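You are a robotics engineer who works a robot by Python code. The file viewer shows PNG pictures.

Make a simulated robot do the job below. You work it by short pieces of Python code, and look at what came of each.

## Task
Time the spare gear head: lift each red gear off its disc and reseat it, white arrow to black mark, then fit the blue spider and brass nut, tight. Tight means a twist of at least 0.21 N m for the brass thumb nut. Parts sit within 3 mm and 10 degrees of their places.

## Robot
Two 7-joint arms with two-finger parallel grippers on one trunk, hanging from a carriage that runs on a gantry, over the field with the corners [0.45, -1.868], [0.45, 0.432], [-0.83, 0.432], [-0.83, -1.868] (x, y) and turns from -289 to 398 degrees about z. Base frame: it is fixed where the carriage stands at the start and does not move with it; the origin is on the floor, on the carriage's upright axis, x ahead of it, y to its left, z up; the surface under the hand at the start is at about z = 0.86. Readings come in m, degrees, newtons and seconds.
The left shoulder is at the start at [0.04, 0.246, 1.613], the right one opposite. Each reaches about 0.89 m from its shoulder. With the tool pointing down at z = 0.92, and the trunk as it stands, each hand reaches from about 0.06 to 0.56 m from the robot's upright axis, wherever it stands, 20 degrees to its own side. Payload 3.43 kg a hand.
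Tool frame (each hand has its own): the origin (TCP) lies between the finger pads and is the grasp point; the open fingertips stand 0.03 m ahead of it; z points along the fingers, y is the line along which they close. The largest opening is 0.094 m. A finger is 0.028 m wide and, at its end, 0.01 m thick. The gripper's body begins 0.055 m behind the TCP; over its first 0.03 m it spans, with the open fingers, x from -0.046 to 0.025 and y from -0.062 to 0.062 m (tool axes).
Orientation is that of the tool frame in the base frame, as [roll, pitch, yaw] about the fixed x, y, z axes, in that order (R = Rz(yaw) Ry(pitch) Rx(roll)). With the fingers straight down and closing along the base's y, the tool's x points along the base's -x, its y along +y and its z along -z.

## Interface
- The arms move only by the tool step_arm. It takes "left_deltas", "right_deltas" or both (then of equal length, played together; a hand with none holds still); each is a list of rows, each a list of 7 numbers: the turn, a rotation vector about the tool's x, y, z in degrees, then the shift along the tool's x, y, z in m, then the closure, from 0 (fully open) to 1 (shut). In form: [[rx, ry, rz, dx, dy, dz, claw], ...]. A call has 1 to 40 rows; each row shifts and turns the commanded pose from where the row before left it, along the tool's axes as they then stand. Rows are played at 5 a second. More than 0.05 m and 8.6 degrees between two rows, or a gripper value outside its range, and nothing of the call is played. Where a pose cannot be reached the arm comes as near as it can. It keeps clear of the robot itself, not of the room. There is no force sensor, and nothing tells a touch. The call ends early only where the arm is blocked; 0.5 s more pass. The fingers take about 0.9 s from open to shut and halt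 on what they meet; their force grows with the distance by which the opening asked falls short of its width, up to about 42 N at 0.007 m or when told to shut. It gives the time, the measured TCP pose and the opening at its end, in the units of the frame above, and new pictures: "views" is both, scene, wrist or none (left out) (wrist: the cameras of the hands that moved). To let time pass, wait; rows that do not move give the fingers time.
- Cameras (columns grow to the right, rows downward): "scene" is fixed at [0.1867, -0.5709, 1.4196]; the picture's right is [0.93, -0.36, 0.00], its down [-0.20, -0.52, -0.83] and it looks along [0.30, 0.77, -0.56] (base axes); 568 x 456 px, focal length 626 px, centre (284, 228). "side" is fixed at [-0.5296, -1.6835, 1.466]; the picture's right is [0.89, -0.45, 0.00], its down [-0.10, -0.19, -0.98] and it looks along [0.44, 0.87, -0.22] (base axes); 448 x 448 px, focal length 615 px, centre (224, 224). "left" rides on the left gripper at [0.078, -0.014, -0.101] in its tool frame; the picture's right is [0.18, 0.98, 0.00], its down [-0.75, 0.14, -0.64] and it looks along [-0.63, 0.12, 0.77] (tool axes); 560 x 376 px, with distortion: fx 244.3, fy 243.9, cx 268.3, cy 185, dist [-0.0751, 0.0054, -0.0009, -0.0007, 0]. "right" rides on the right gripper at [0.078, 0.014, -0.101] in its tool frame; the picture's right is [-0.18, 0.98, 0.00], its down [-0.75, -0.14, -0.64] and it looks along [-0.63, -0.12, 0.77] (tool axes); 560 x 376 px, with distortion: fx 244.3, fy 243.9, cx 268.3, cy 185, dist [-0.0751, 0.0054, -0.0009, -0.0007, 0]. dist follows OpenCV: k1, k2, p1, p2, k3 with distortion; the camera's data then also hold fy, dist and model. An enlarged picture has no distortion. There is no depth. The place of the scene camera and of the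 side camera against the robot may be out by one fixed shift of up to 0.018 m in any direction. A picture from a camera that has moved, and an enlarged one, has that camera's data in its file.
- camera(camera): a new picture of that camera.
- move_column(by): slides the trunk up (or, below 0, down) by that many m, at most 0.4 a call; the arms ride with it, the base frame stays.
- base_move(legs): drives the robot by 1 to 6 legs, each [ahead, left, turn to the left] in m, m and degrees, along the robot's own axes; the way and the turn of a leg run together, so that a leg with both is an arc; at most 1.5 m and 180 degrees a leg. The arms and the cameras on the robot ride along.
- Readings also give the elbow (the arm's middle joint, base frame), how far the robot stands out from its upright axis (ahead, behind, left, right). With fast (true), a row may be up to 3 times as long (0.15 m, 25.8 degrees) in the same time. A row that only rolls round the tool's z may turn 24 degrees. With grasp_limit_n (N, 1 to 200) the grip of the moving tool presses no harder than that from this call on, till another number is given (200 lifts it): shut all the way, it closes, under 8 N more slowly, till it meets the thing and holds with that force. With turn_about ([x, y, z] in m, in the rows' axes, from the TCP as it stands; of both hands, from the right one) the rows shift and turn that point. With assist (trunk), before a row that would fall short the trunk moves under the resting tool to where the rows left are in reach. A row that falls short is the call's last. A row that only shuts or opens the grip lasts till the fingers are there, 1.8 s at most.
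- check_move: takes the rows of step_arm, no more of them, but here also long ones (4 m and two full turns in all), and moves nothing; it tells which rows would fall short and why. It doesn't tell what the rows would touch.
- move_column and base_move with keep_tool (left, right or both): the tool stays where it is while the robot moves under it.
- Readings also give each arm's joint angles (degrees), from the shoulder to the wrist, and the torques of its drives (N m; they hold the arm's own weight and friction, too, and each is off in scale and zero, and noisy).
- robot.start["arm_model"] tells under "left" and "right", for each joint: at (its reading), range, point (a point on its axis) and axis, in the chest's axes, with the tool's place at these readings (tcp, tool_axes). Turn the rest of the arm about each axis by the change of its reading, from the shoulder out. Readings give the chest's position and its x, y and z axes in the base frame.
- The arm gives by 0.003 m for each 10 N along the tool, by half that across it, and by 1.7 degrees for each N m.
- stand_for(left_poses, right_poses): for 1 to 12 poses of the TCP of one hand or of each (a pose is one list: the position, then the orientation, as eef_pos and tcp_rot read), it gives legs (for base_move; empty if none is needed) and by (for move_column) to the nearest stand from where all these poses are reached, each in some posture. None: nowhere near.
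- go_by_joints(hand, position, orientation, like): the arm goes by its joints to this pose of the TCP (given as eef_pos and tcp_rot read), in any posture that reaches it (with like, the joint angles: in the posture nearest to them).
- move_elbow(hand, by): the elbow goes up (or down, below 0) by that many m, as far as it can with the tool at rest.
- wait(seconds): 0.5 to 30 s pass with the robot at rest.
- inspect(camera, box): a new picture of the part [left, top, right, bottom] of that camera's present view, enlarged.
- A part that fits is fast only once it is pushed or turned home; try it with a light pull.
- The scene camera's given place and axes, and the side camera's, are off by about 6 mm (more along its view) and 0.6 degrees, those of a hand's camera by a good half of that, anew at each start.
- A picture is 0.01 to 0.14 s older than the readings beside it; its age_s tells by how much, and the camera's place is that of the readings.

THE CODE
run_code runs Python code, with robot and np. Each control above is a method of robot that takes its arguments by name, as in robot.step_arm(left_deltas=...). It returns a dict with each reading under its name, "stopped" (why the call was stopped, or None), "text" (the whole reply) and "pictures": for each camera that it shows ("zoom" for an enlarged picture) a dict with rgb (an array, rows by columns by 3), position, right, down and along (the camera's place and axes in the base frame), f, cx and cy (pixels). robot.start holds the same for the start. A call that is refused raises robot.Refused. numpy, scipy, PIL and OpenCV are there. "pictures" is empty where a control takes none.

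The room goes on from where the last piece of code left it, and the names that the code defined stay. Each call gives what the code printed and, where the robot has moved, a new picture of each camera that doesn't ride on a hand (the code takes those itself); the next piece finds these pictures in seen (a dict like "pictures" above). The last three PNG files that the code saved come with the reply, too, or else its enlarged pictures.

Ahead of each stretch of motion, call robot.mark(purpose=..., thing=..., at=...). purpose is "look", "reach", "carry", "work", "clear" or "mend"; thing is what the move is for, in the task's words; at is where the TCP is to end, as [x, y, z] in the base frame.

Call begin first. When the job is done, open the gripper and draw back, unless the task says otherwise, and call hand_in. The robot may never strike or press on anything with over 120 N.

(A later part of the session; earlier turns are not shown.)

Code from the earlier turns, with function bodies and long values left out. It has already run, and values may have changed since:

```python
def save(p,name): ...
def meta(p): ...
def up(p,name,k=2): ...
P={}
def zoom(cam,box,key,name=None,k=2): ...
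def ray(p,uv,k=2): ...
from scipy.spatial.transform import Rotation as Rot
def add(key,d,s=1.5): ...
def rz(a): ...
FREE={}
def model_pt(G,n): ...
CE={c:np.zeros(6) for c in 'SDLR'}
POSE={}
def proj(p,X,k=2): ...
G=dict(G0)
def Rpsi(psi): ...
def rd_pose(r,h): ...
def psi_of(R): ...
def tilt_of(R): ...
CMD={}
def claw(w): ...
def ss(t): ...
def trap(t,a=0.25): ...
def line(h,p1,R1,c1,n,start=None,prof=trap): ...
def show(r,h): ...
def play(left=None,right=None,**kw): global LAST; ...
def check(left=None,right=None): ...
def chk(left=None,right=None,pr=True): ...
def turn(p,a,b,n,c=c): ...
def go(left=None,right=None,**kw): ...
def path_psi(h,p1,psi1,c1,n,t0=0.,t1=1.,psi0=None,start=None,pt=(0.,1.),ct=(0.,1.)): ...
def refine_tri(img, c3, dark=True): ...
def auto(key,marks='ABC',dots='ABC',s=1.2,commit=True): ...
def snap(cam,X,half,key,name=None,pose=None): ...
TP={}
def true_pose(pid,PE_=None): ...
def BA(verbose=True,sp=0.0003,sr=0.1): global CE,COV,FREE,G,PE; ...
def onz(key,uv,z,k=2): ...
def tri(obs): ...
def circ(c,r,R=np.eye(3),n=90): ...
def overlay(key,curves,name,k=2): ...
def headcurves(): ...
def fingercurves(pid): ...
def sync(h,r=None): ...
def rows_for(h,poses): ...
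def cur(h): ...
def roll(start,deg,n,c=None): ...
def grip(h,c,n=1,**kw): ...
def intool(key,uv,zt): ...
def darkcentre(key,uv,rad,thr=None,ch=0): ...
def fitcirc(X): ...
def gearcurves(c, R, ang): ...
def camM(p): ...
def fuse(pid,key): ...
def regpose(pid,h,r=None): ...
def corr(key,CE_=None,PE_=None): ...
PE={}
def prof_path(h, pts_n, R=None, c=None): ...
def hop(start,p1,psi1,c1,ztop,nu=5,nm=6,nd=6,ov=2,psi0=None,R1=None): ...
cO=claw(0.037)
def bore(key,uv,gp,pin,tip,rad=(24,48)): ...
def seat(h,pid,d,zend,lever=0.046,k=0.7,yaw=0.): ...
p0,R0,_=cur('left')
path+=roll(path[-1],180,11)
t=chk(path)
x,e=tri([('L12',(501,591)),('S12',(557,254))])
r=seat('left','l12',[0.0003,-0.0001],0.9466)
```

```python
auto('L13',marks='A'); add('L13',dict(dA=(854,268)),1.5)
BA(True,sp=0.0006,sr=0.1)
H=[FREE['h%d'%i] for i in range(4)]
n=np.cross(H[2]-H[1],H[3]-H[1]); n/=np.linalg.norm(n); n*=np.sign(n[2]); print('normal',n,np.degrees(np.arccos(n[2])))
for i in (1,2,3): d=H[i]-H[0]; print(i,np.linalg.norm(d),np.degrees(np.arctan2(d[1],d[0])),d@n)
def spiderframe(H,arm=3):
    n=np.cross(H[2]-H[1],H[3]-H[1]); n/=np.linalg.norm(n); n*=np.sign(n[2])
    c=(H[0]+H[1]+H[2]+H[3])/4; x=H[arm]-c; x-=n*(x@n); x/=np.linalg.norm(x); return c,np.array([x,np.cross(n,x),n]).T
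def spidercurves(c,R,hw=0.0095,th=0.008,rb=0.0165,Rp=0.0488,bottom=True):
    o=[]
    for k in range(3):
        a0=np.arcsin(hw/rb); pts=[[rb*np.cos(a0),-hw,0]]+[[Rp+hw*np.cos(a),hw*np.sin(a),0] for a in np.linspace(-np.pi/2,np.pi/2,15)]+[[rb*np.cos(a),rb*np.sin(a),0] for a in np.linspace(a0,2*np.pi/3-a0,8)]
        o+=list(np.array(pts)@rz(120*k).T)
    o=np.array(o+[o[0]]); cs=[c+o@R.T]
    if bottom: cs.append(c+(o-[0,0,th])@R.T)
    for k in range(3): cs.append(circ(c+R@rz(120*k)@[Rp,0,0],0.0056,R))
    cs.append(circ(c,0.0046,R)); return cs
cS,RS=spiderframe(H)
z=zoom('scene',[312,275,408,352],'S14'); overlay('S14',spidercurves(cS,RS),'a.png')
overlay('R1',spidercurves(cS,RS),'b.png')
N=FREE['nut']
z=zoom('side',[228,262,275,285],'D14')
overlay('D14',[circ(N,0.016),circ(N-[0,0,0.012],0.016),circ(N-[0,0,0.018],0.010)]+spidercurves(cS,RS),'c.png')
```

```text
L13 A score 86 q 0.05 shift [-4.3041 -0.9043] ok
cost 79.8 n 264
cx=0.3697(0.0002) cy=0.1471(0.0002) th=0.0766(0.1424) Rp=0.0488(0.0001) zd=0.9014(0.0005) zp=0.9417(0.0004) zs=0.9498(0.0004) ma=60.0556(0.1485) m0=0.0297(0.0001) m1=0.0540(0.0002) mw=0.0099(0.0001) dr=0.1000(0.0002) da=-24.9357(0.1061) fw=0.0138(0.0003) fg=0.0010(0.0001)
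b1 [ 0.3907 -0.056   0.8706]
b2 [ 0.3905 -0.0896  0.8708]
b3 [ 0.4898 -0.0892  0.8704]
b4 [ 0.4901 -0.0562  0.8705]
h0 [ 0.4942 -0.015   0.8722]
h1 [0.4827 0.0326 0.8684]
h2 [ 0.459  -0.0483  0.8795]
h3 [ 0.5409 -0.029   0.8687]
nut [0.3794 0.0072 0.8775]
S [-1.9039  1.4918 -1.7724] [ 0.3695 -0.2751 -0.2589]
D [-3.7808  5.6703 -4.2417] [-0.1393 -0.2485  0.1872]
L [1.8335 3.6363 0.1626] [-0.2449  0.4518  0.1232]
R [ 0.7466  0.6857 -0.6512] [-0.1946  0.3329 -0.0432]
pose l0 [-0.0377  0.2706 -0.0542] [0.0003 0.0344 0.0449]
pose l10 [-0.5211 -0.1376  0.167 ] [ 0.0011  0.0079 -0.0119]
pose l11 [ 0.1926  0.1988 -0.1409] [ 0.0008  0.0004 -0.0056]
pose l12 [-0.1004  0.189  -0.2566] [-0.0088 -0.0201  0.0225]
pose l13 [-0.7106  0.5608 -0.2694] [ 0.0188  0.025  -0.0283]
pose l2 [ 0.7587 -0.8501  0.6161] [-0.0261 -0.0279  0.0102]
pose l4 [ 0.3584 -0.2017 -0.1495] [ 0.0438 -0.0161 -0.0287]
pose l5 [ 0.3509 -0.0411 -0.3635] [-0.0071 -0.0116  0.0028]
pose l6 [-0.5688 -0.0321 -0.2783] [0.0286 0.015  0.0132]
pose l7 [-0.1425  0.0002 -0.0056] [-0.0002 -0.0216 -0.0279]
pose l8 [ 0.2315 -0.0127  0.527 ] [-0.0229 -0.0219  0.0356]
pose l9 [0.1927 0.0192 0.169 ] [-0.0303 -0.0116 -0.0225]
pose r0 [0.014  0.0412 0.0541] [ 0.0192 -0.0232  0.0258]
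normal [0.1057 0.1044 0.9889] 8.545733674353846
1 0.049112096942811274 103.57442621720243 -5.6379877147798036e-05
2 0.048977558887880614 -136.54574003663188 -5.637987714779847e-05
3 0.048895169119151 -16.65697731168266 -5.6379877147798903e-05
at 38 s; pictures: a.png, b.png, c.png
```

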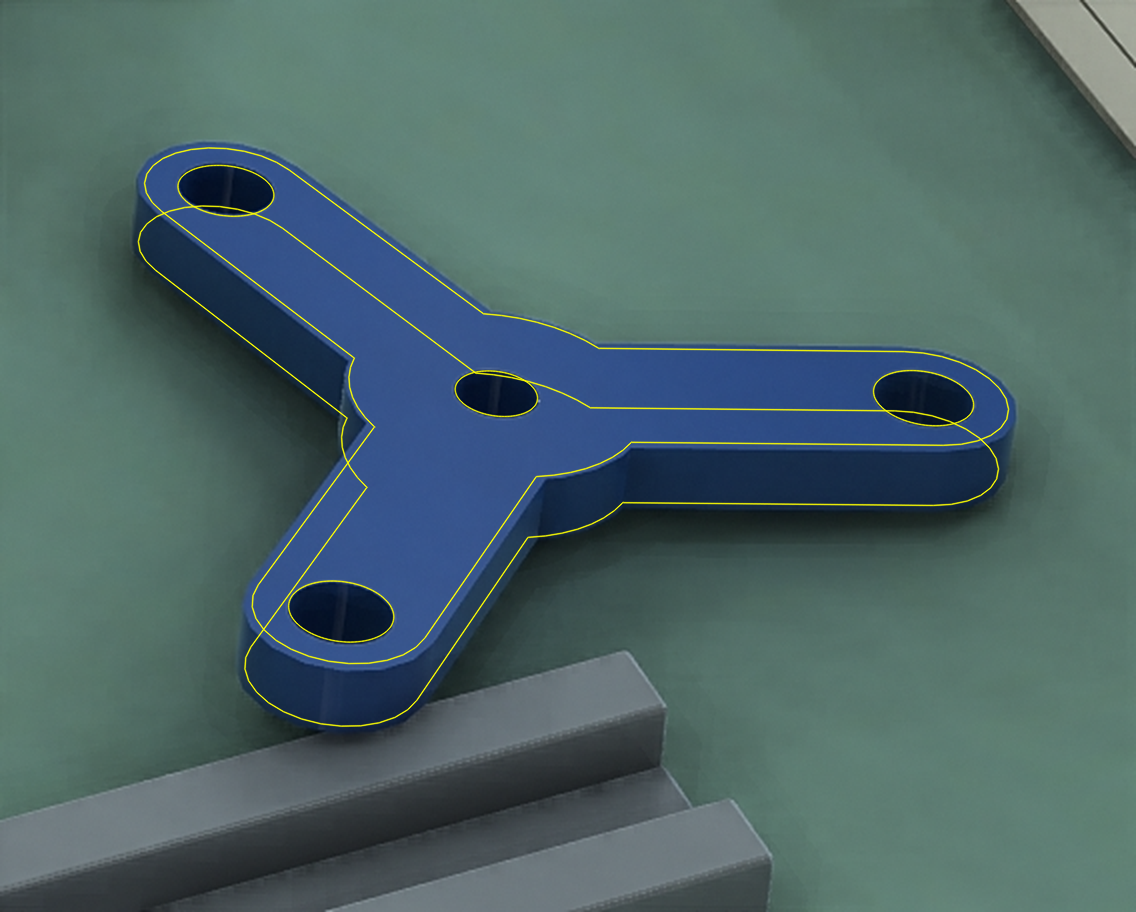

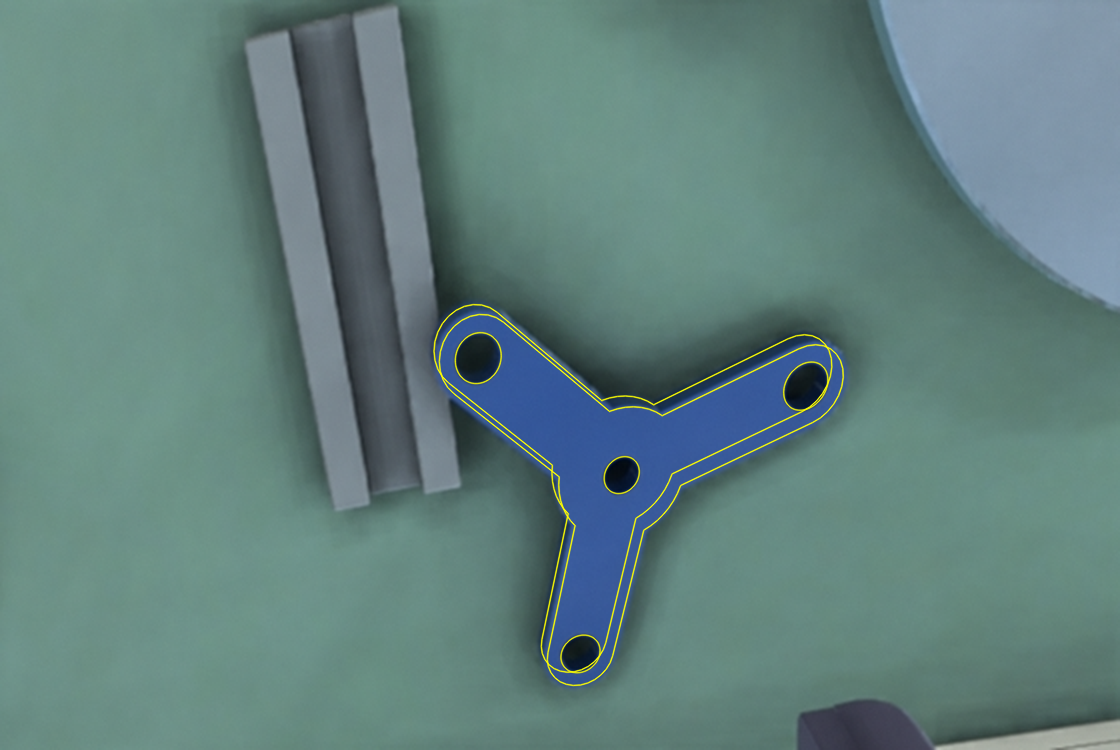

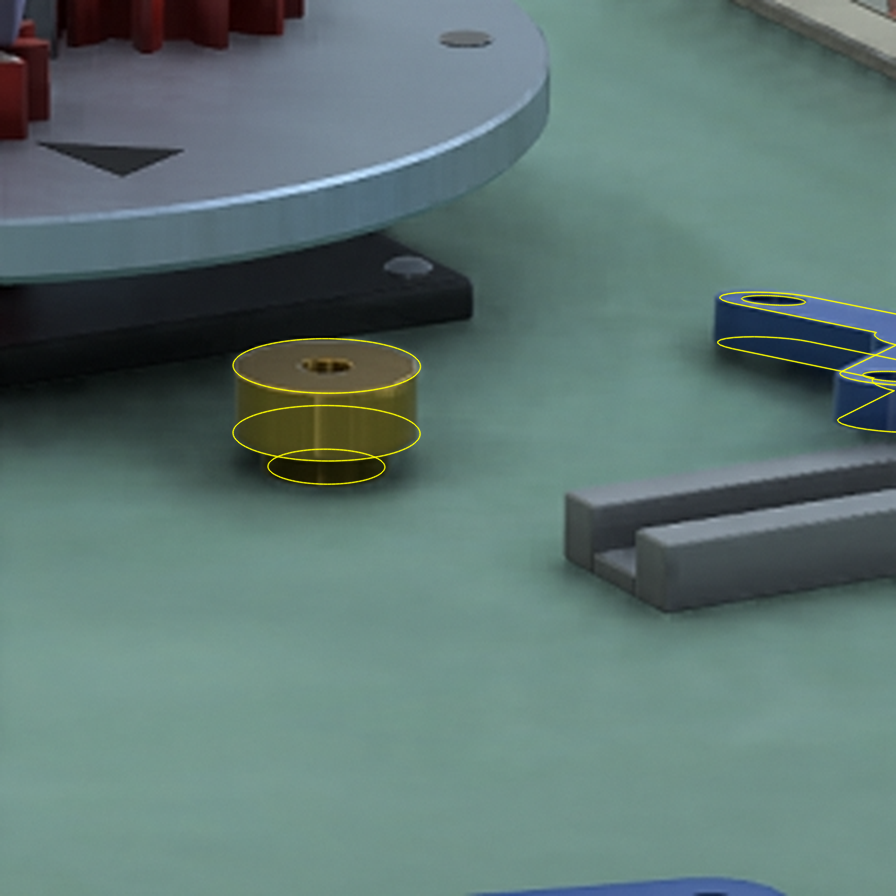

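```python
def spider_grasp(c,RS,r=0.033,depth=0.0063):
    R=np.array([-RS[:,0],RS[:,1],-RS[:,2]]).T
    return c+RS@[r,0,0.03-depth],R
gp,gR=spider_grasp(cS,RS); print(gp,psi_of(gR),tilt_of(gR),np.linalg.det(gR))
for w in (0.032,0.021):
    print(w,[round((gp+gR@[x,y*(w/2+0.011),0.03])[2],4) for x in (-.014,.014) for y in (-1,1)])
def pose6(p,R): return [float(v) for v in (*p,*Rot.from_matrix(R).as_euler('xyz',degrees=True))]
c0=model_pt(G,'stud')
poses=[pose6(gp,gR),pose6([c0[0]+0.033,c0[1],0.9631],Rpsi(0)),pose6([N[0],N[1],0.897],Rpsi(0)),pose6([c0[0],c0[1],0.977],Rpsi(0))]
print(robot.stand_for(right_poses=poses)['text'])
def wrist(p,R): return np.array(p)-R[:,2]*0.19
for low in (0.08,0.1,0.12,0.15):
    S=np.array([0.04,-0.246,1.6134-low]); print(low,[round(np.linalg.norm(wrist(q[:3],Rot.from_euler('xyz',q[3:],degrees=True).as_matrix())-S),3) for q in poses])
m=robot.start['arm_model']['right']; pt=np.array(m['point']); print(np.linalg.norm(pt[3]-pt[1]),np.linalg.norm(pt[5]-pt[3]))
```

```text
[ 0.5282 -0.0219  0.8933] -16.743728708731776 [6.0582 5.9823] 1.0
0.032 [np.float64(0.8661), np.float64(0.8591), np.float64(0.8681), np.float64(0.8611)]
0.021 [np.float64(0.8654), np.float64(0.8598), np.float64(0.8674), np.float64(0.8618)]
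legs: [[0.0, 0.0, 15.0]]
by: -0.3
0.08 [np.float64(0.723), np.float64(0.656), np.float64(0.615), np.float64(0.63)]
0.1 [np.float64(0.71), np.float64(0.645), np.float64(0.601), np.float64(0.619)]
0.12 [np.float64(0.698), np.float64(0.634), np.float64(0.587), np.float64(0.608)]
0.15 [np.float64(0.681), np.float64(0.618), np.float64(0.567), np.float64(0.593)]
0.34022125154081717 0.36256269802614827
at 38 s; pictures: scene, side
```

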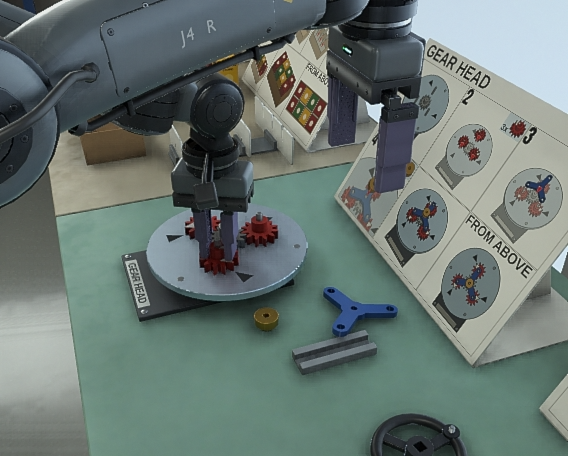

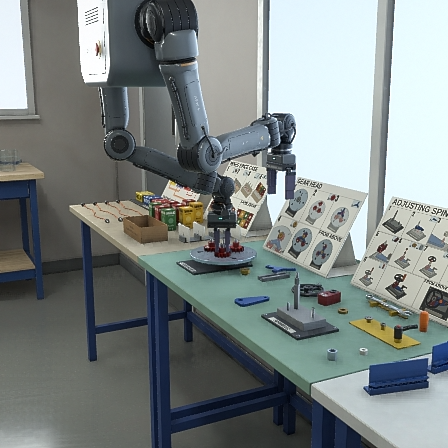

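```python
park=np.array([0.25,0.335,1.02])
robot.mark(purpose='clear',thing='red gear',at=[float(v) for v in park])
p0,R0,_=cur('left')
path=[]
n=14
for i in range(1,n+1):
    a=ss(i/7); m=trap((i-4)/10,0.3)
    path.append((np.array([*(p0[:2]+(park[:2]-p0[:2])*m),p0[2]+(park[2]-p0[2])*a]),R0,cO*(1-m)))
t=chk(path); assert t.strip()=='every row is in reach'
r=grip('left',cO)
r=go(left=path)
gp,gR=spider_grasp(cS,RS,depth=0.0052)
robot.mark(purpose='reach',thing='blue spider',at=[float(v) for v in gp])
r=robot.move_column(by=-0.16,keep_tool='left'); LAST=r; print(r['text'])
z=zoom('scene',[140,190,315,310],'S15','a.png')
regpose('r1','right'); up(P['R_r1'],'b.png')
```

```text
every row is in reach
left t 39.2 stop None pos [0.345  0.1057 0.9452] err mm [ 1.1659  1.0266 -1.4   ] psi 60.10 rot err [-0.3861 -0.2212  0.1007] w 0.0369
   q [-6.7, -8.8, -17.4, 76.0, 30.3, -69.3, 47.9] tau [6.11, -6.57, -0.77, 7.92, -0.03, 0.0, 0.02] chest [-0.0003, -0.0001, 1.6138]
left t 42.7 stop None pos [0.2499 0.3368 1.0188] err mm [-0.1  1.8 -1.2] psi 59.90 rot err [-0.2362  0.0392 -0.0997] w 0.093
   q [-23.8, -11.3, 20.0, 107.4, 10.3, -81.2, 26.9] tau [2.02, -0.16, 0.29, 8.25, -0.01, -0.1, -0.04] chest [-0.0003, -0.0001, 1.6136]
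time_s: 45.7
left_eef_pos: [0.2507, 0.3358, 1.0184]
left_tcp_rot: [179.9, -0.2, -120.1]
left_grip_width: 0.093
left_joint angles: [-26.5, -6.0, 17.0, 133.4, 8.5, -106.7, 33.9]
left_joint torques: [1.55, 0.72, 1.15, 8.13, 0.06, -0.03, -0.01]
left_elbow: [-0.0826, 0.2186, 1.137]
right_eef_pos: [0.4564, -0.0768, 0.9945]
right_tcp_rot: [180.0, -0.1, -179.9]
right_grip_width: 0.0942
right_joint angles: [9.6, -4.3, -21.1, 93.9, -2.0, -104.3, 23.4]
right_joint torques: [13.2, -4.41, -0.16, 9.07, 0.16, 0.04, -0.25]
right_elbow: [0.1248, -0.2111, 1.1254]
trunk travel left (down, up): [-0.606, 0.175]
robot x, y, heading: [0.0022, 0.0017, -0.1]
stands out: [0.508, 0.157, 0.388, 0.308]
chest position: [0.0002, 0.0001, 1.4527]
chest axes: [[1.0, 0.0, 0.0], [0.0, 1.0, 0.0], [0.0, 0.0, 1.0]]
at 46 s; pictures: scene, side, a.png, b.png
```

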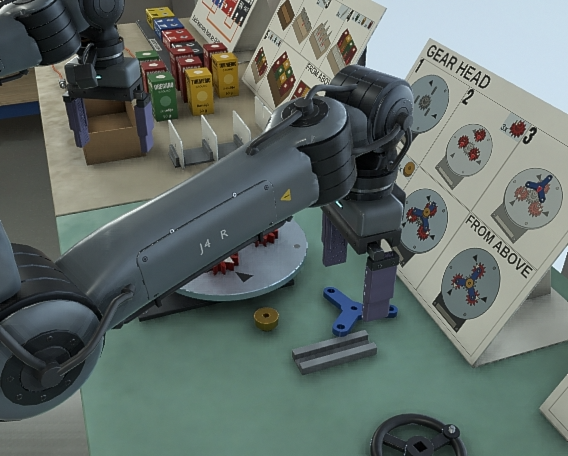

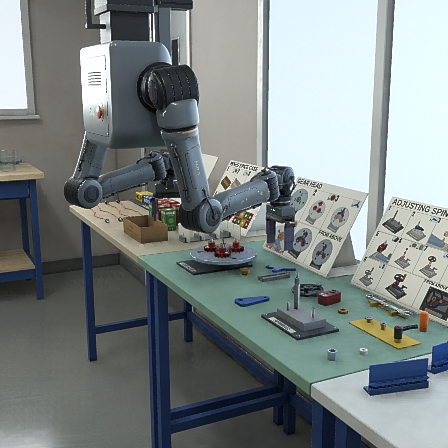

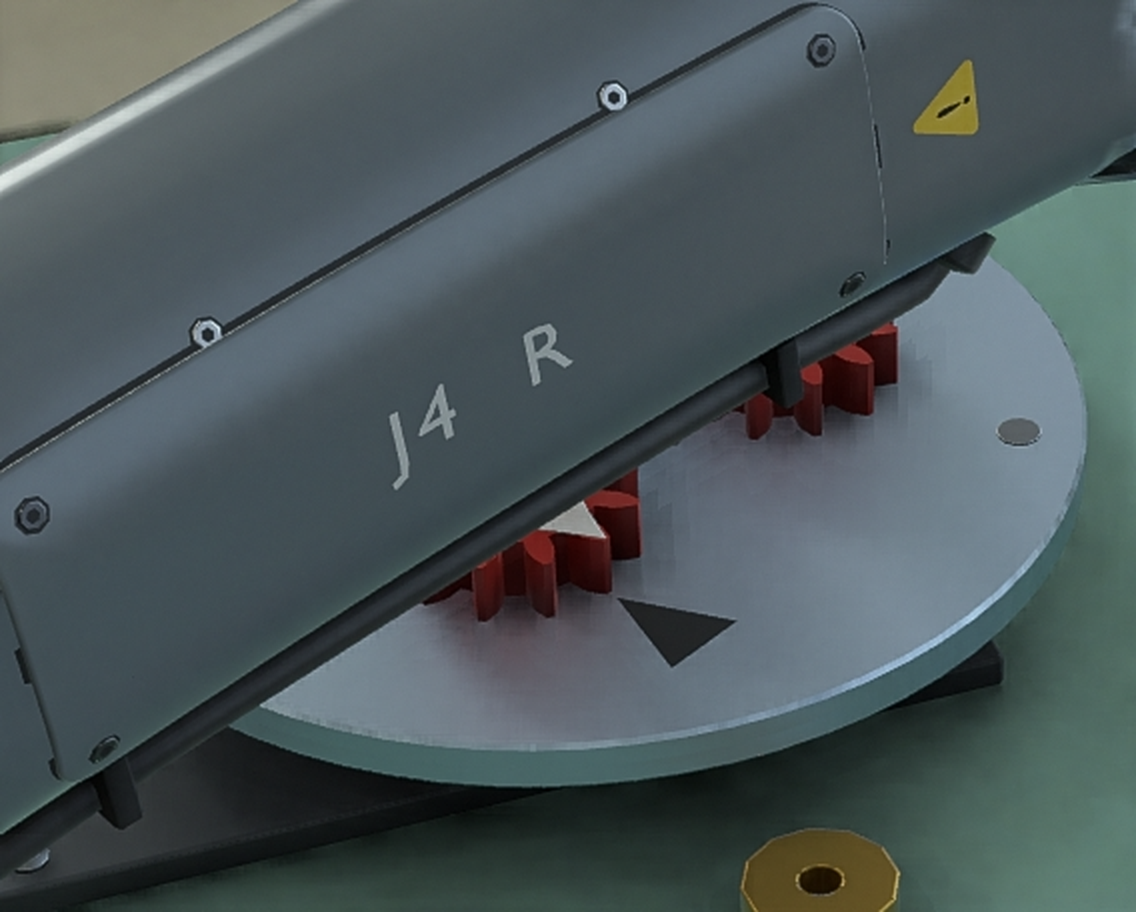

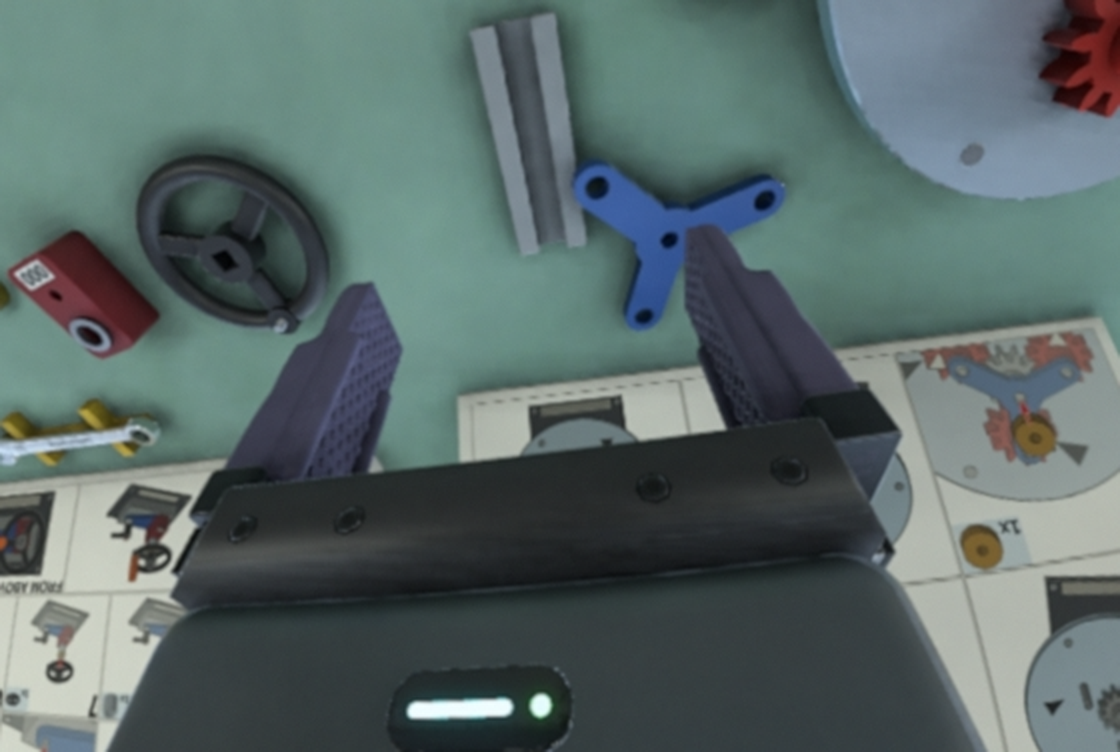

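```python
z=zoom('right',[160,0,420,180],'R3','a.png'); POSE['R3']='r1'
z=zoom('right',[400,0,560,110],'R4','b.png'); POSE['R4']='r1'
z=zoom('scene',[305,225,425,330],'S16','c.png')
```

```text
at 46 s; pictures: a.png, b.png, c.png
```

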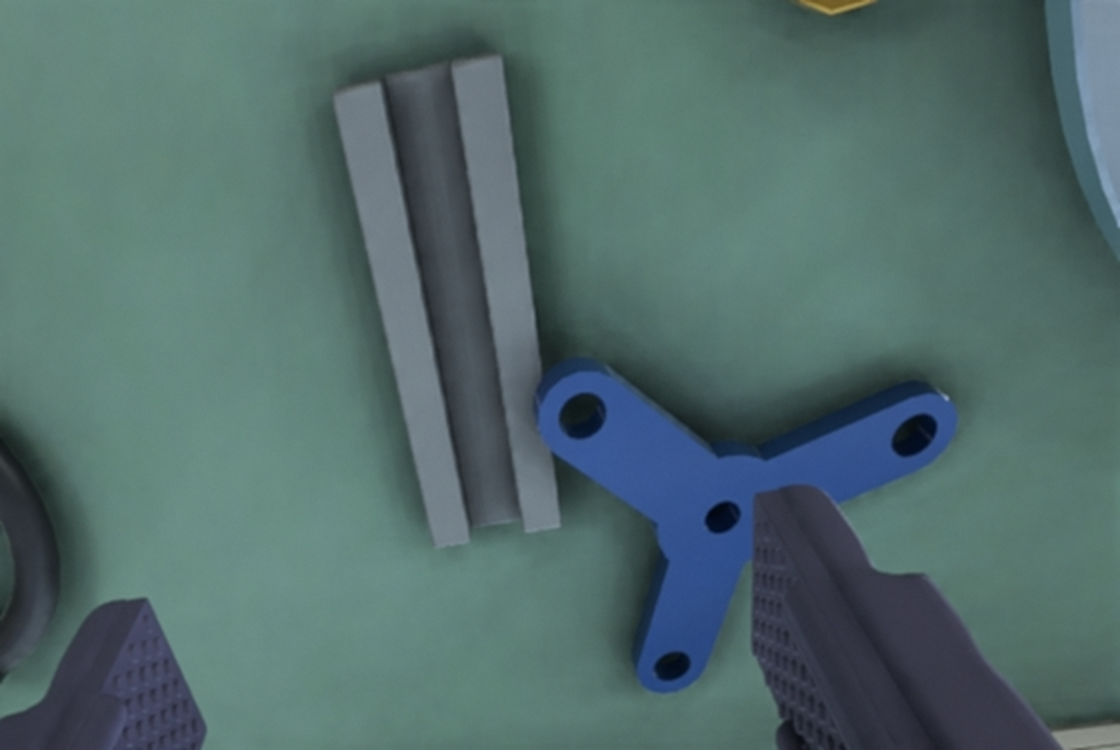

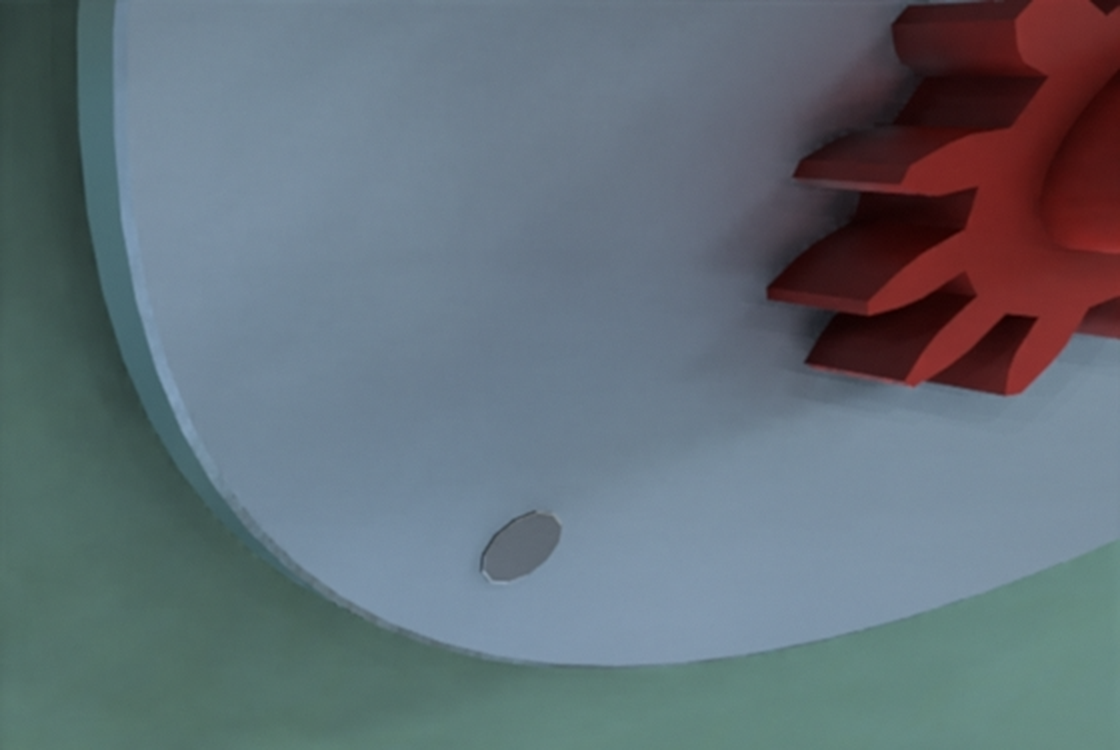

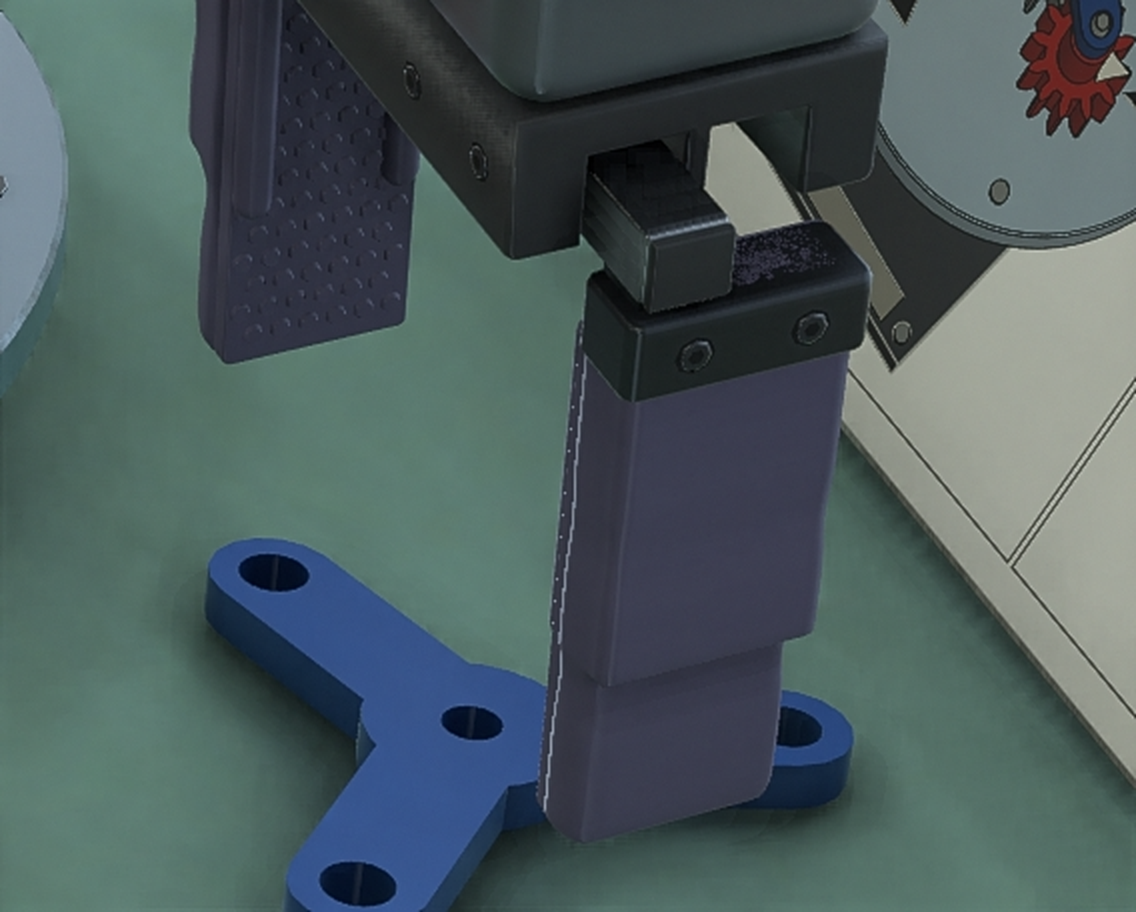

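```python
add('R3',dict(h0=(722,516),h1=(914,435),h2=(582,415),h3=(672,665),b1=(501,55),b2=(333,95),b3=(435,548),b4=(561,527)),1.5)
add('R3',{'T:r1:1:-1':(146,598),'T:r1:-1:-1':(206,730),'T:r1:1:1':(754,493),'T:r1:-1:1':(752,650)},3)
add('R4',dict(dC=(521,547)),3)
add('S16',{'T:r1:1:1':(227,363),'T:r1:-1:1':(404,322)},4)
BA(False,sp=0.0006,sr=0.1); print(CE['R'][:3]*1000,np.degrees(CE['R'][3:]),PE['r1'])
H=[FREE['h%d'%i] for i in range(4)]; print(np.array(H),FREE['nut'])
cS,RS=spiderframe(H); gp,gR=spider_grasp(cS,RS,depth=0.0052); print(gp,psi_of(gR),tilt_of(gR))
p,R,w=true_pose('r1'); CMD['right']=dict(p=p,R=R,c=0.); print(p,psi_of(R),tilt_of(R))
hov=gp-gR[:,2]*0.016
n=12; path=[]; p0,R0,c0_=cur('right'); wv=Rot.from_matrix(R0.T@gR).as_rotvec()
for i in range(1,n+1):
    m=trap(i/10,0.3); a=trap(i/n,0.3)
    path.append((np.array([*(p0[:2]+(hov[:2]-p0[:2])*m),p0[2]+(hov[2]-p0[2])*a]),R0@Rot.from_rotvec(wv*m).as_matrix(),claw(0.032)*min(1,i/9)))
chk(right=path+[(gp,gR,0.6)])
```

```text
cost 92.3 n 294
cx=0.3697(0.0002) cy=0.1471(0.0002) th=0.0990(0.1279) Rp=0.0488(0.0001) zd=0.9015(0.0004) zp=0.9419(0.0003) zs=0.9499(0.0004) ma=60.0207(0.1478) m0=0.0297(0.0001) m1=0.0540(0.0001) mw=0.0099(0.0000) dr=0.1000(0.0002) da=-24.9448(0.1057) fw=0.0137(0.0002) fg=0.0009(0.0001)
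[ 1.4551 -0.4712 -2.7321] [-0.4343  0.2739 -0.0456] [-0.0002 -0.0003  0.0004  0.0002 -0.0003 -0.0003]
[[ 0.4942 -0.0148  0.8722]
 [ 0.4828  0.0327  0.8685]
 [ 0.4591 -0.0481  0.8795]
 [ 0.541  -0.0288  0.8686]] [0.3794 0.0073 0.8776]
[ 0.5284 -0.0217  0.8943] -16.682798508865364 [6.1368 5.9291]
[ 0.457  -0.0772  0.9949] 0.08441221293403828 [ 0.0356 -0.0212]
every row is in reach
at 46 s; pictures: scene, side
```

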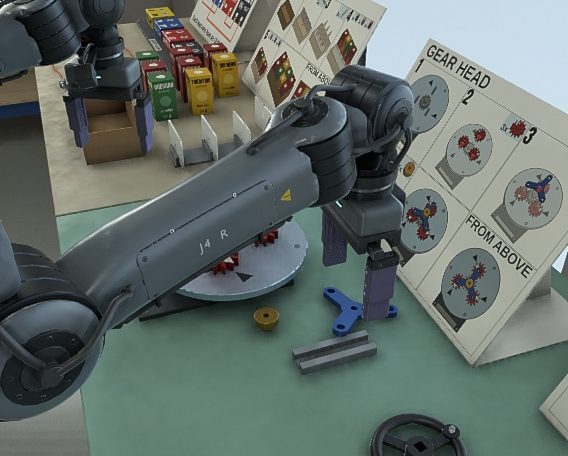

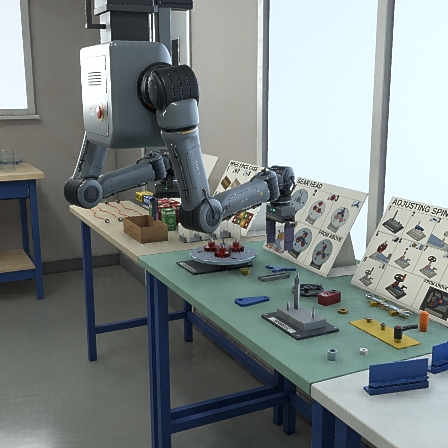

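```python
P['S_full']=robot.start['pictures']['scene']
f1=onz('S_full',(335,198),0.86,1); f2=onz('S_full',(472,364),0.86,1)
o,d=ray(corr('S_full'),(428,38),1); top=o+d*(f1[1]-o[1])/d[1]; print(f1,f2,top)
lean=(top[0]-f1[0])/(top[2]-f1[2]); print('lean',np.degrees(np.arctan(lean)))
worst=min(min(f1[0],f2[0])+lean*(q[2]-0.86)-q[0] for q in [gp+gR@[x,y,z] for x,y,z in ((-0.014,0.03,0.03),(-0.014,-0.03,0.03),(-0.046,0.062,-0.055),(-0.046,-0.062,-0.055),(-0.07,0.07,-0.1),(-0.07,-0.07,-0.1),(-0.08,0,-0.2))])
print('card clearance',worst); assert worst>0.02
r=go(right=path)
regpose('r2','right'); print(TP['r2'][0])
z=zoom('right',[150,0,420,190],'R5','a.png'); POSE['R5']='r2'
z=zoom('scene',[315,265,420,350],'S17','b.png')
overlay('R5',spidercurves(cS,RS,hw=0.0103,rb=0.017,bottom=False)+fingercurves('r2'),'c.png')
```

```text
[0.598  0.2691 0.86  ] [ 0.5906 -0.1464  0.86  ] [0.7451 0.2691 1.1221]
lean 29.288124226559297
card clearance 0.03202676033994434
right t 48.3 stop None pos [ 0.5291 -0.0199  0.9096] err mm [-1.06    0.1071 -0.5305] psi -16.90 rot err [ 0.1215 -0.1577 -0.229 ] w 0.0318
   q [31.4, -13.5, -24.8, 46.4, 6.3, -88.2, 38.1] tau [18.25, -5.91, 0.18, 9.19, 0.16, -0.14, -0.25] chest [0.0002, 0.0002, 1.4527]
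[ 0.5298 -0.0204  0.9103]
at 48 s; pictures: scene, side, a.png, b.png, c.png
```

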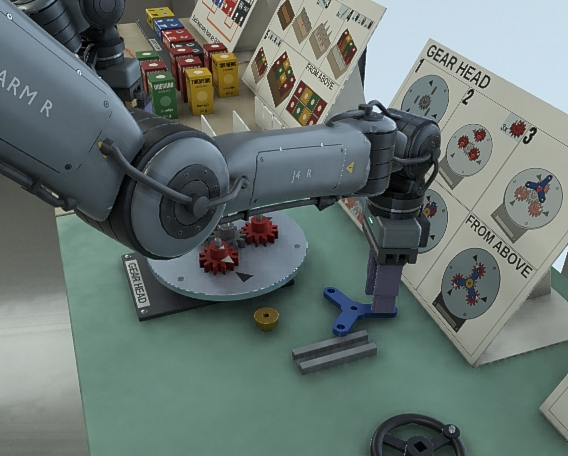

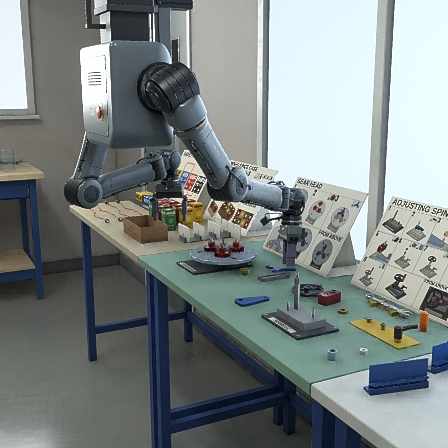

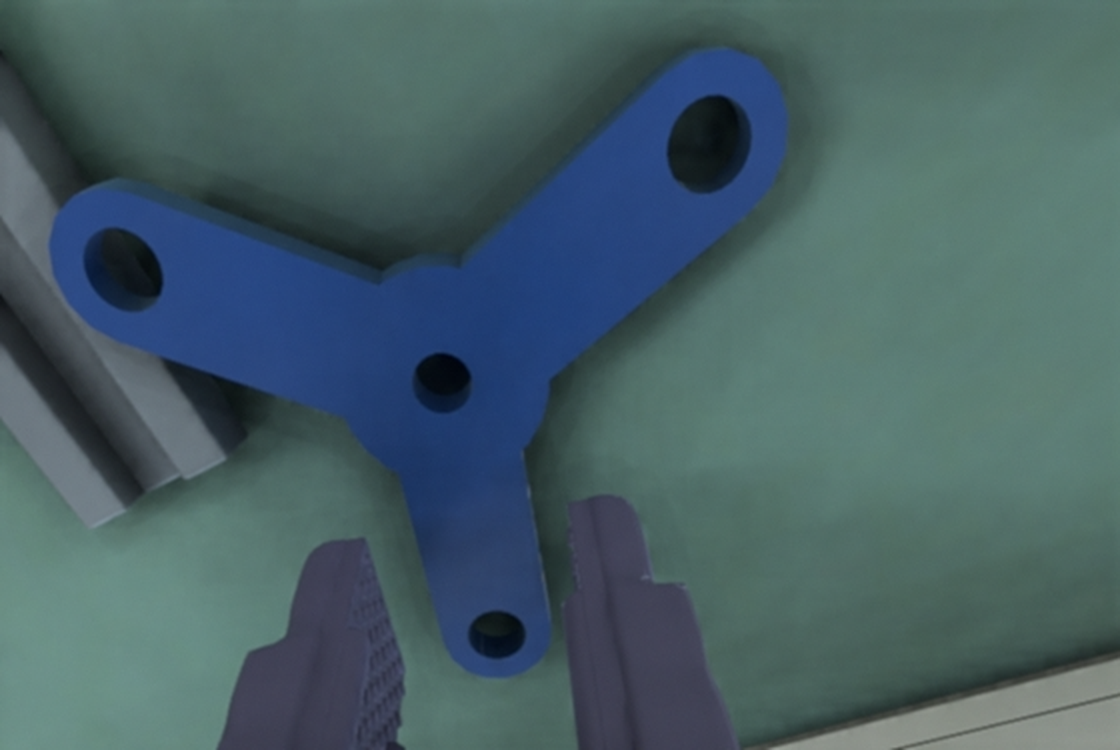

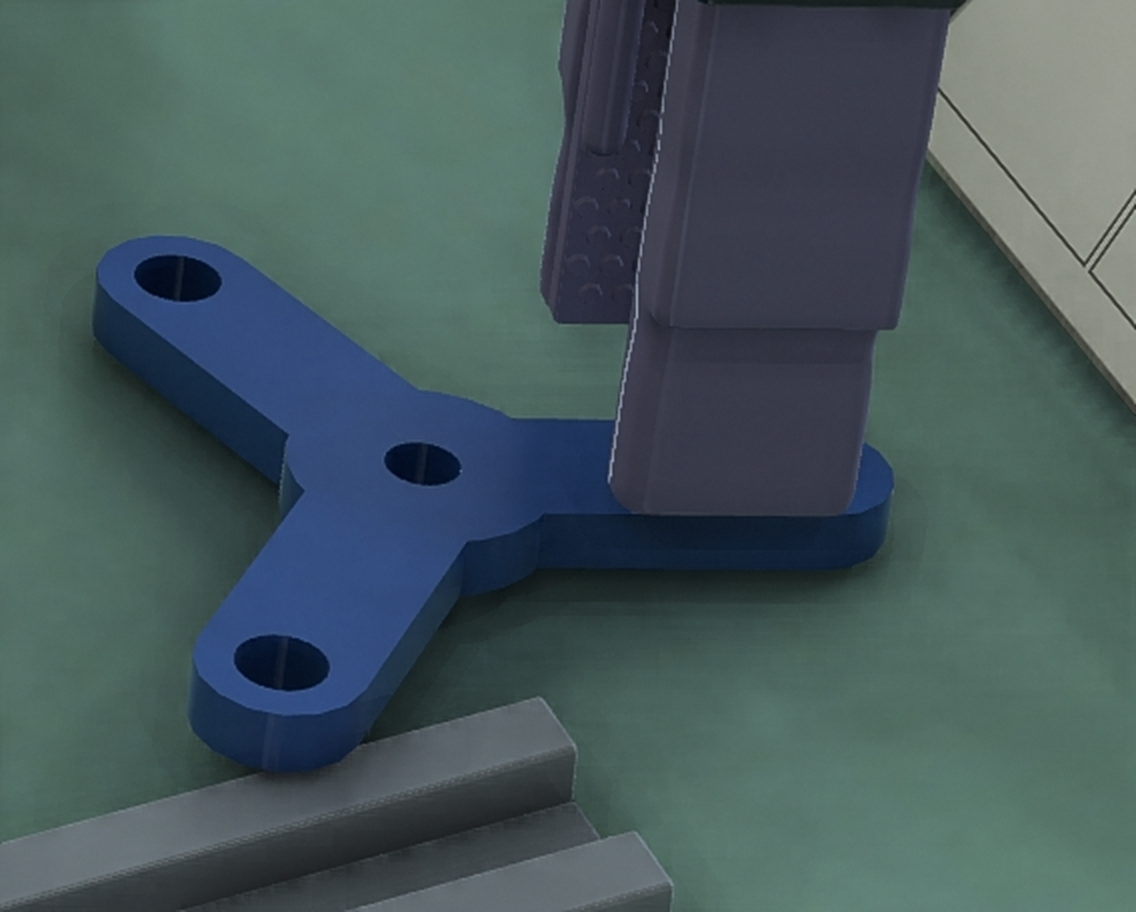

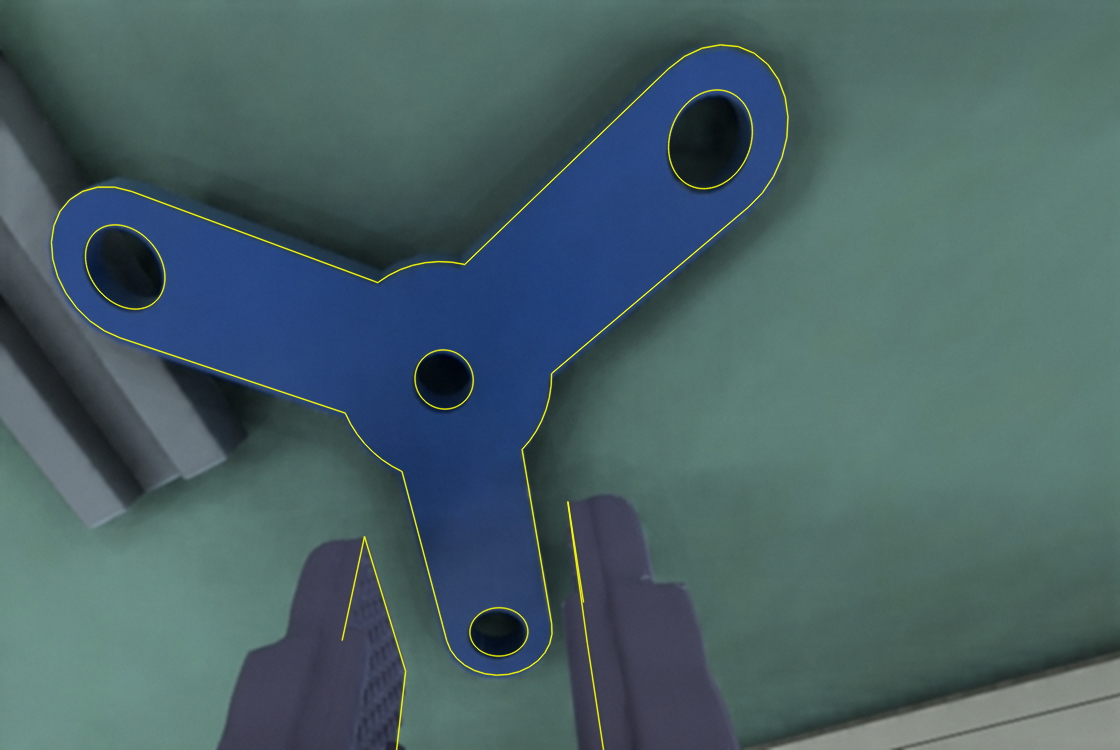

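```python
add('R5',dict(h0=(442,382),h1=(709,143),h2=(123,269),h3=(496,634),b3=(91,529),b4=(227,458)),1.5)
add('R5',{'T:r2:1:-1':(364,538),'T:r2:1:1':(569,502)},3)
add('S17',{'T:r2:1:1':(554,323)},4)
add('S17',dict(h0=(423,464),h1=(178,278),h2=(282,662),b4=(541,697)),2.5)
BA(False,sp=0.0006,sr=0.1); print(CE['R'][:3]*1000,np.degrees(CE['R'][3:]),PE['r2'])
H=[FREE['h%d'%i] for i in range(4)]; print(np.array(H),FREE['nut'])
cS,RS=spiderframe(H); gp,gR=spider_grasp(cS,RS,depth=0.0054)
def aim(h,pid,p1,R1,krot=1.0):
    # command that brings the true pose to (p1,R1), given the offset seen at stop pid
    p,R,_=true_pose(pid); p0,R0,_=cur(h)
    E=Rot.from_matrix(R0@R.T).as_rotvec()*krot
    return np.array(p1)+(p0-p),Rot.from_rotvec(E).as_matrix()@R1
q,Q=aim('right','r2',gp,gR,0.7); print(gp,q)
robot.mark(purpose='reach',thing='blue spider',at=[float(v) for v in gp])
r=go(right=line('right',q,Q,claw(0.028),4,prof=ss))
regpose('r3','right'); print(TP['r3'][0])
z=zoom('scene',[315,265,420,350],'S18','b.png')
z=zoom('right',[150,0,420,190],'R6','a.png'); POSE['R6']='r3'
```

```text
cost 96.6 n 320
cx=0.3697(0.0002) cy=0.1471(0.0002) th=0.0925(0.1211) Rp=0.0488(0.0001) zd=0.9016(0.0003) zp=0.9419(0.0003) zs=0.9499(0.0003) ma=60.0182(0.1477) m0=0.0297(0.0001) m1=0.0540(0.0001) mw=0.0099(0.0000) dr=0.1000(0.0002) da=-24.9440(0.1056) fw=0.0137(0.0002) fg=0.0010(0.0001)
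[ 1.5125 -0.3919 -2.8183] [-0.4238  0.2538 -0.033 ] [-0.0001  0.0002 -0.0003  0.0001  0.     -0.0003]
[[ 0.4943 -0.0149  0.8723]
 [ 0.4828  0.0326  0.8686]
 [ 0.4592 -0.0481  0.8795]
 [ 0.5409 -0.029   0.8688]] [0.3794 0.0072 0.8777]
[ 0.5283 -0.0219  0.8943] [ 0.5289 -0.0217  0.8944]
right t 49.4 stop None pos [ 0.5292 -0.0225  0.8936] err mm [ 0.3253 -0.7868 -0.7983] psi -16.90 rot err [ 0.1851 -0.0142 -0.1551] w 0.0278
   q [32.3, -14.0, -24.2, 42.1, 6.1, -84.9, 38.2] tau [17.99, -6.86, 0.26, 9.56, 0.12, -0.07, -0.24] chest [0.0002, 0.0001, 1.4527]
[ 0.5296 -0.0222  0.8936]
at 49 s; pictures: scene, side, b.png, a.png
```

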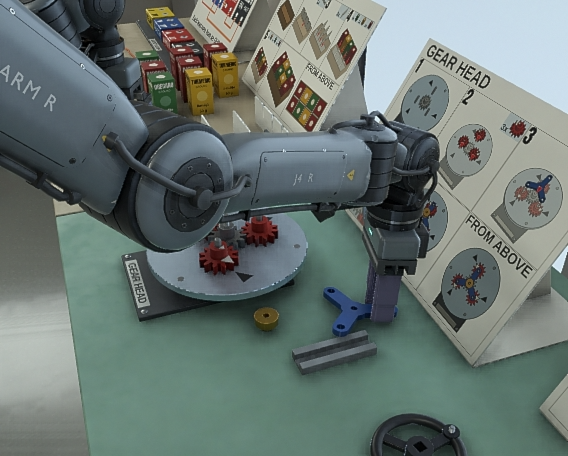

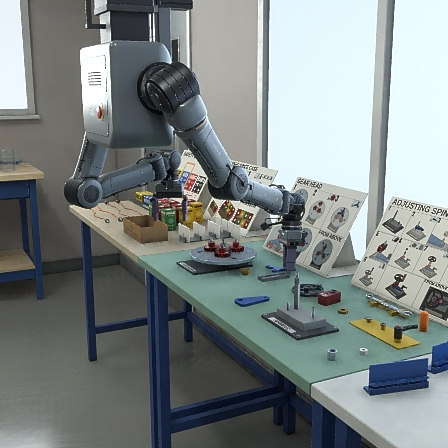

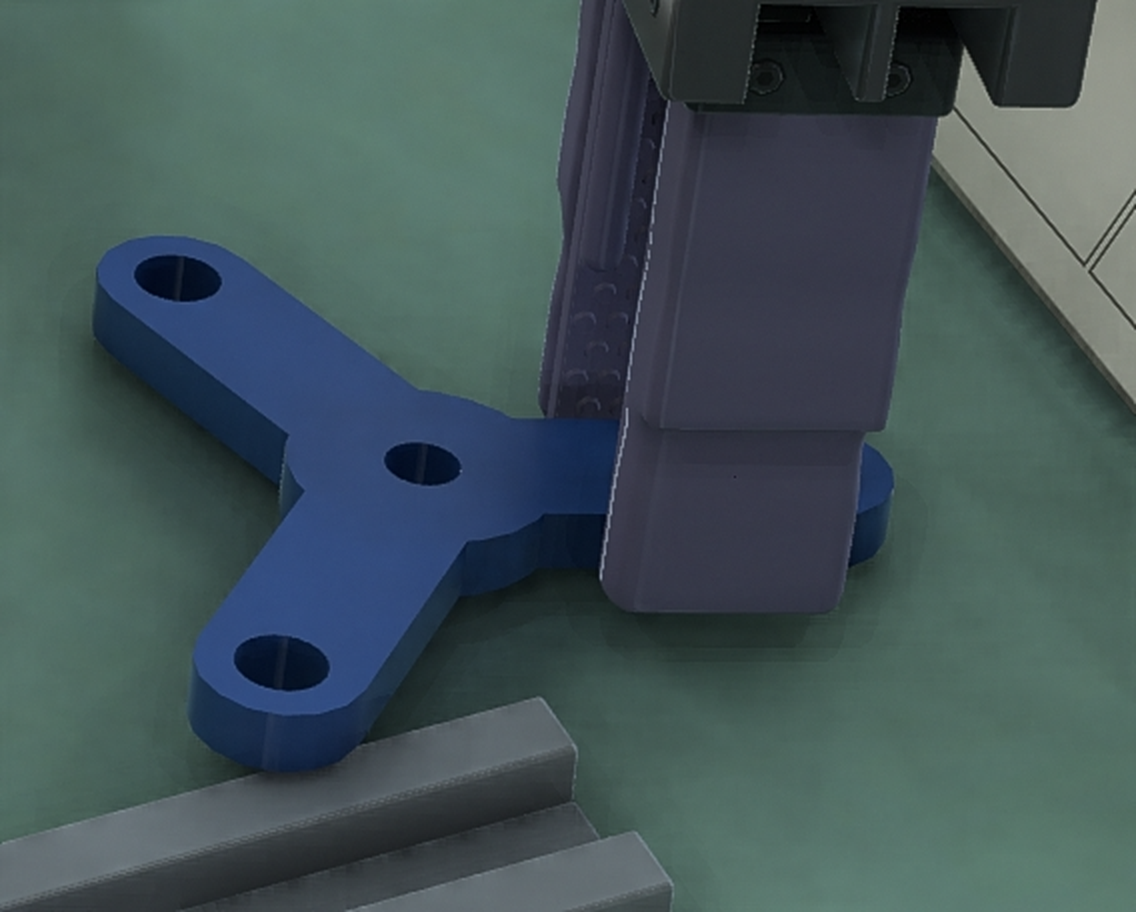

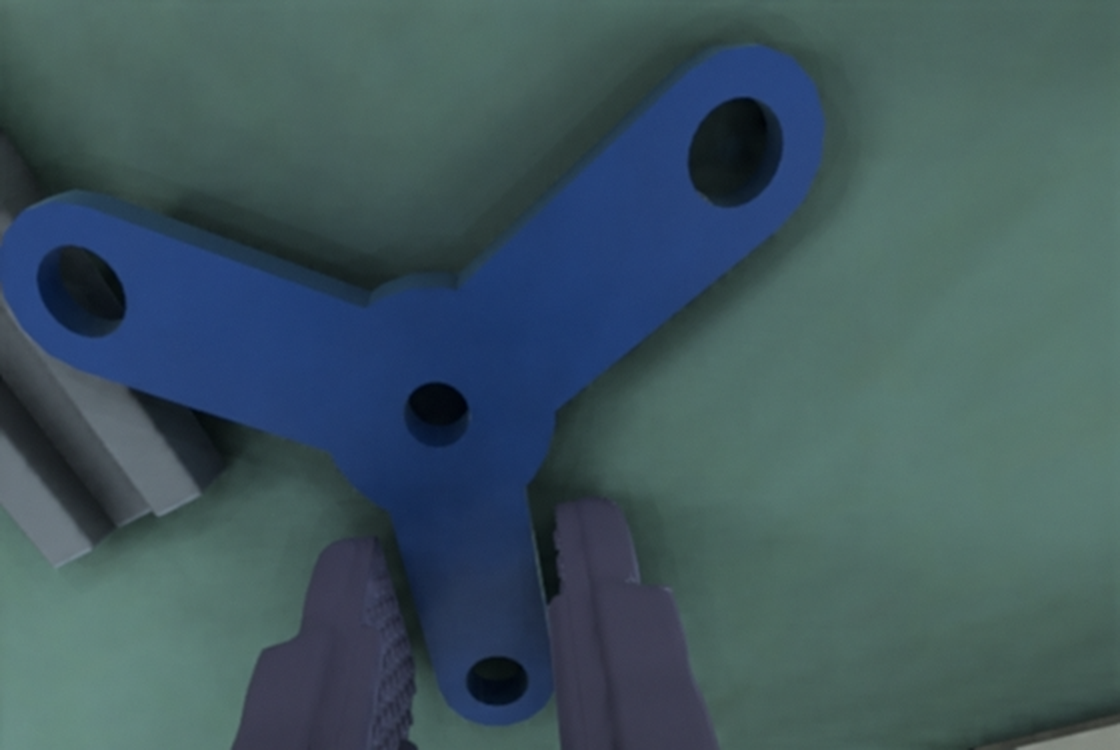

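```python
add('R6',dict(h0=(437,414),h1=(735,152),h2=(82,291),h3=(497,680),b3=(57,568),b4=(202,491)),1.5)
r=grip('right',1.0,grasp_limit_n=35)
regpose('r4','right'); print(TP['r4'][0])
z=zoom('right',[150,0,420,190],'R7','a.png'); POSE['R7']='r4'
z=zoom('scene',[315,265,420,350],'S19','b.png')
```

```text
right t 50.4 stop None pos [ 0.5293 -0.0224  0.8938] err mm [ 0.4253 -0.6868 -0.5983] psi -16.90 rot err [ 0.1851 -0.0142 -0.1551] w 0.0201
   q [32.3, -14.0, -24.2, 42.2, 6.1, -84.9, 38.2] tau [18.82, -6.05, 0.14, 9.03, 0.25, -0.11, -0.2] chest [0.0002, 0.0001, 1.4527]
[ 0.5297 -0.0222  0.8938]
at 50 s; pictures: scene, side, a.png, b.png
```

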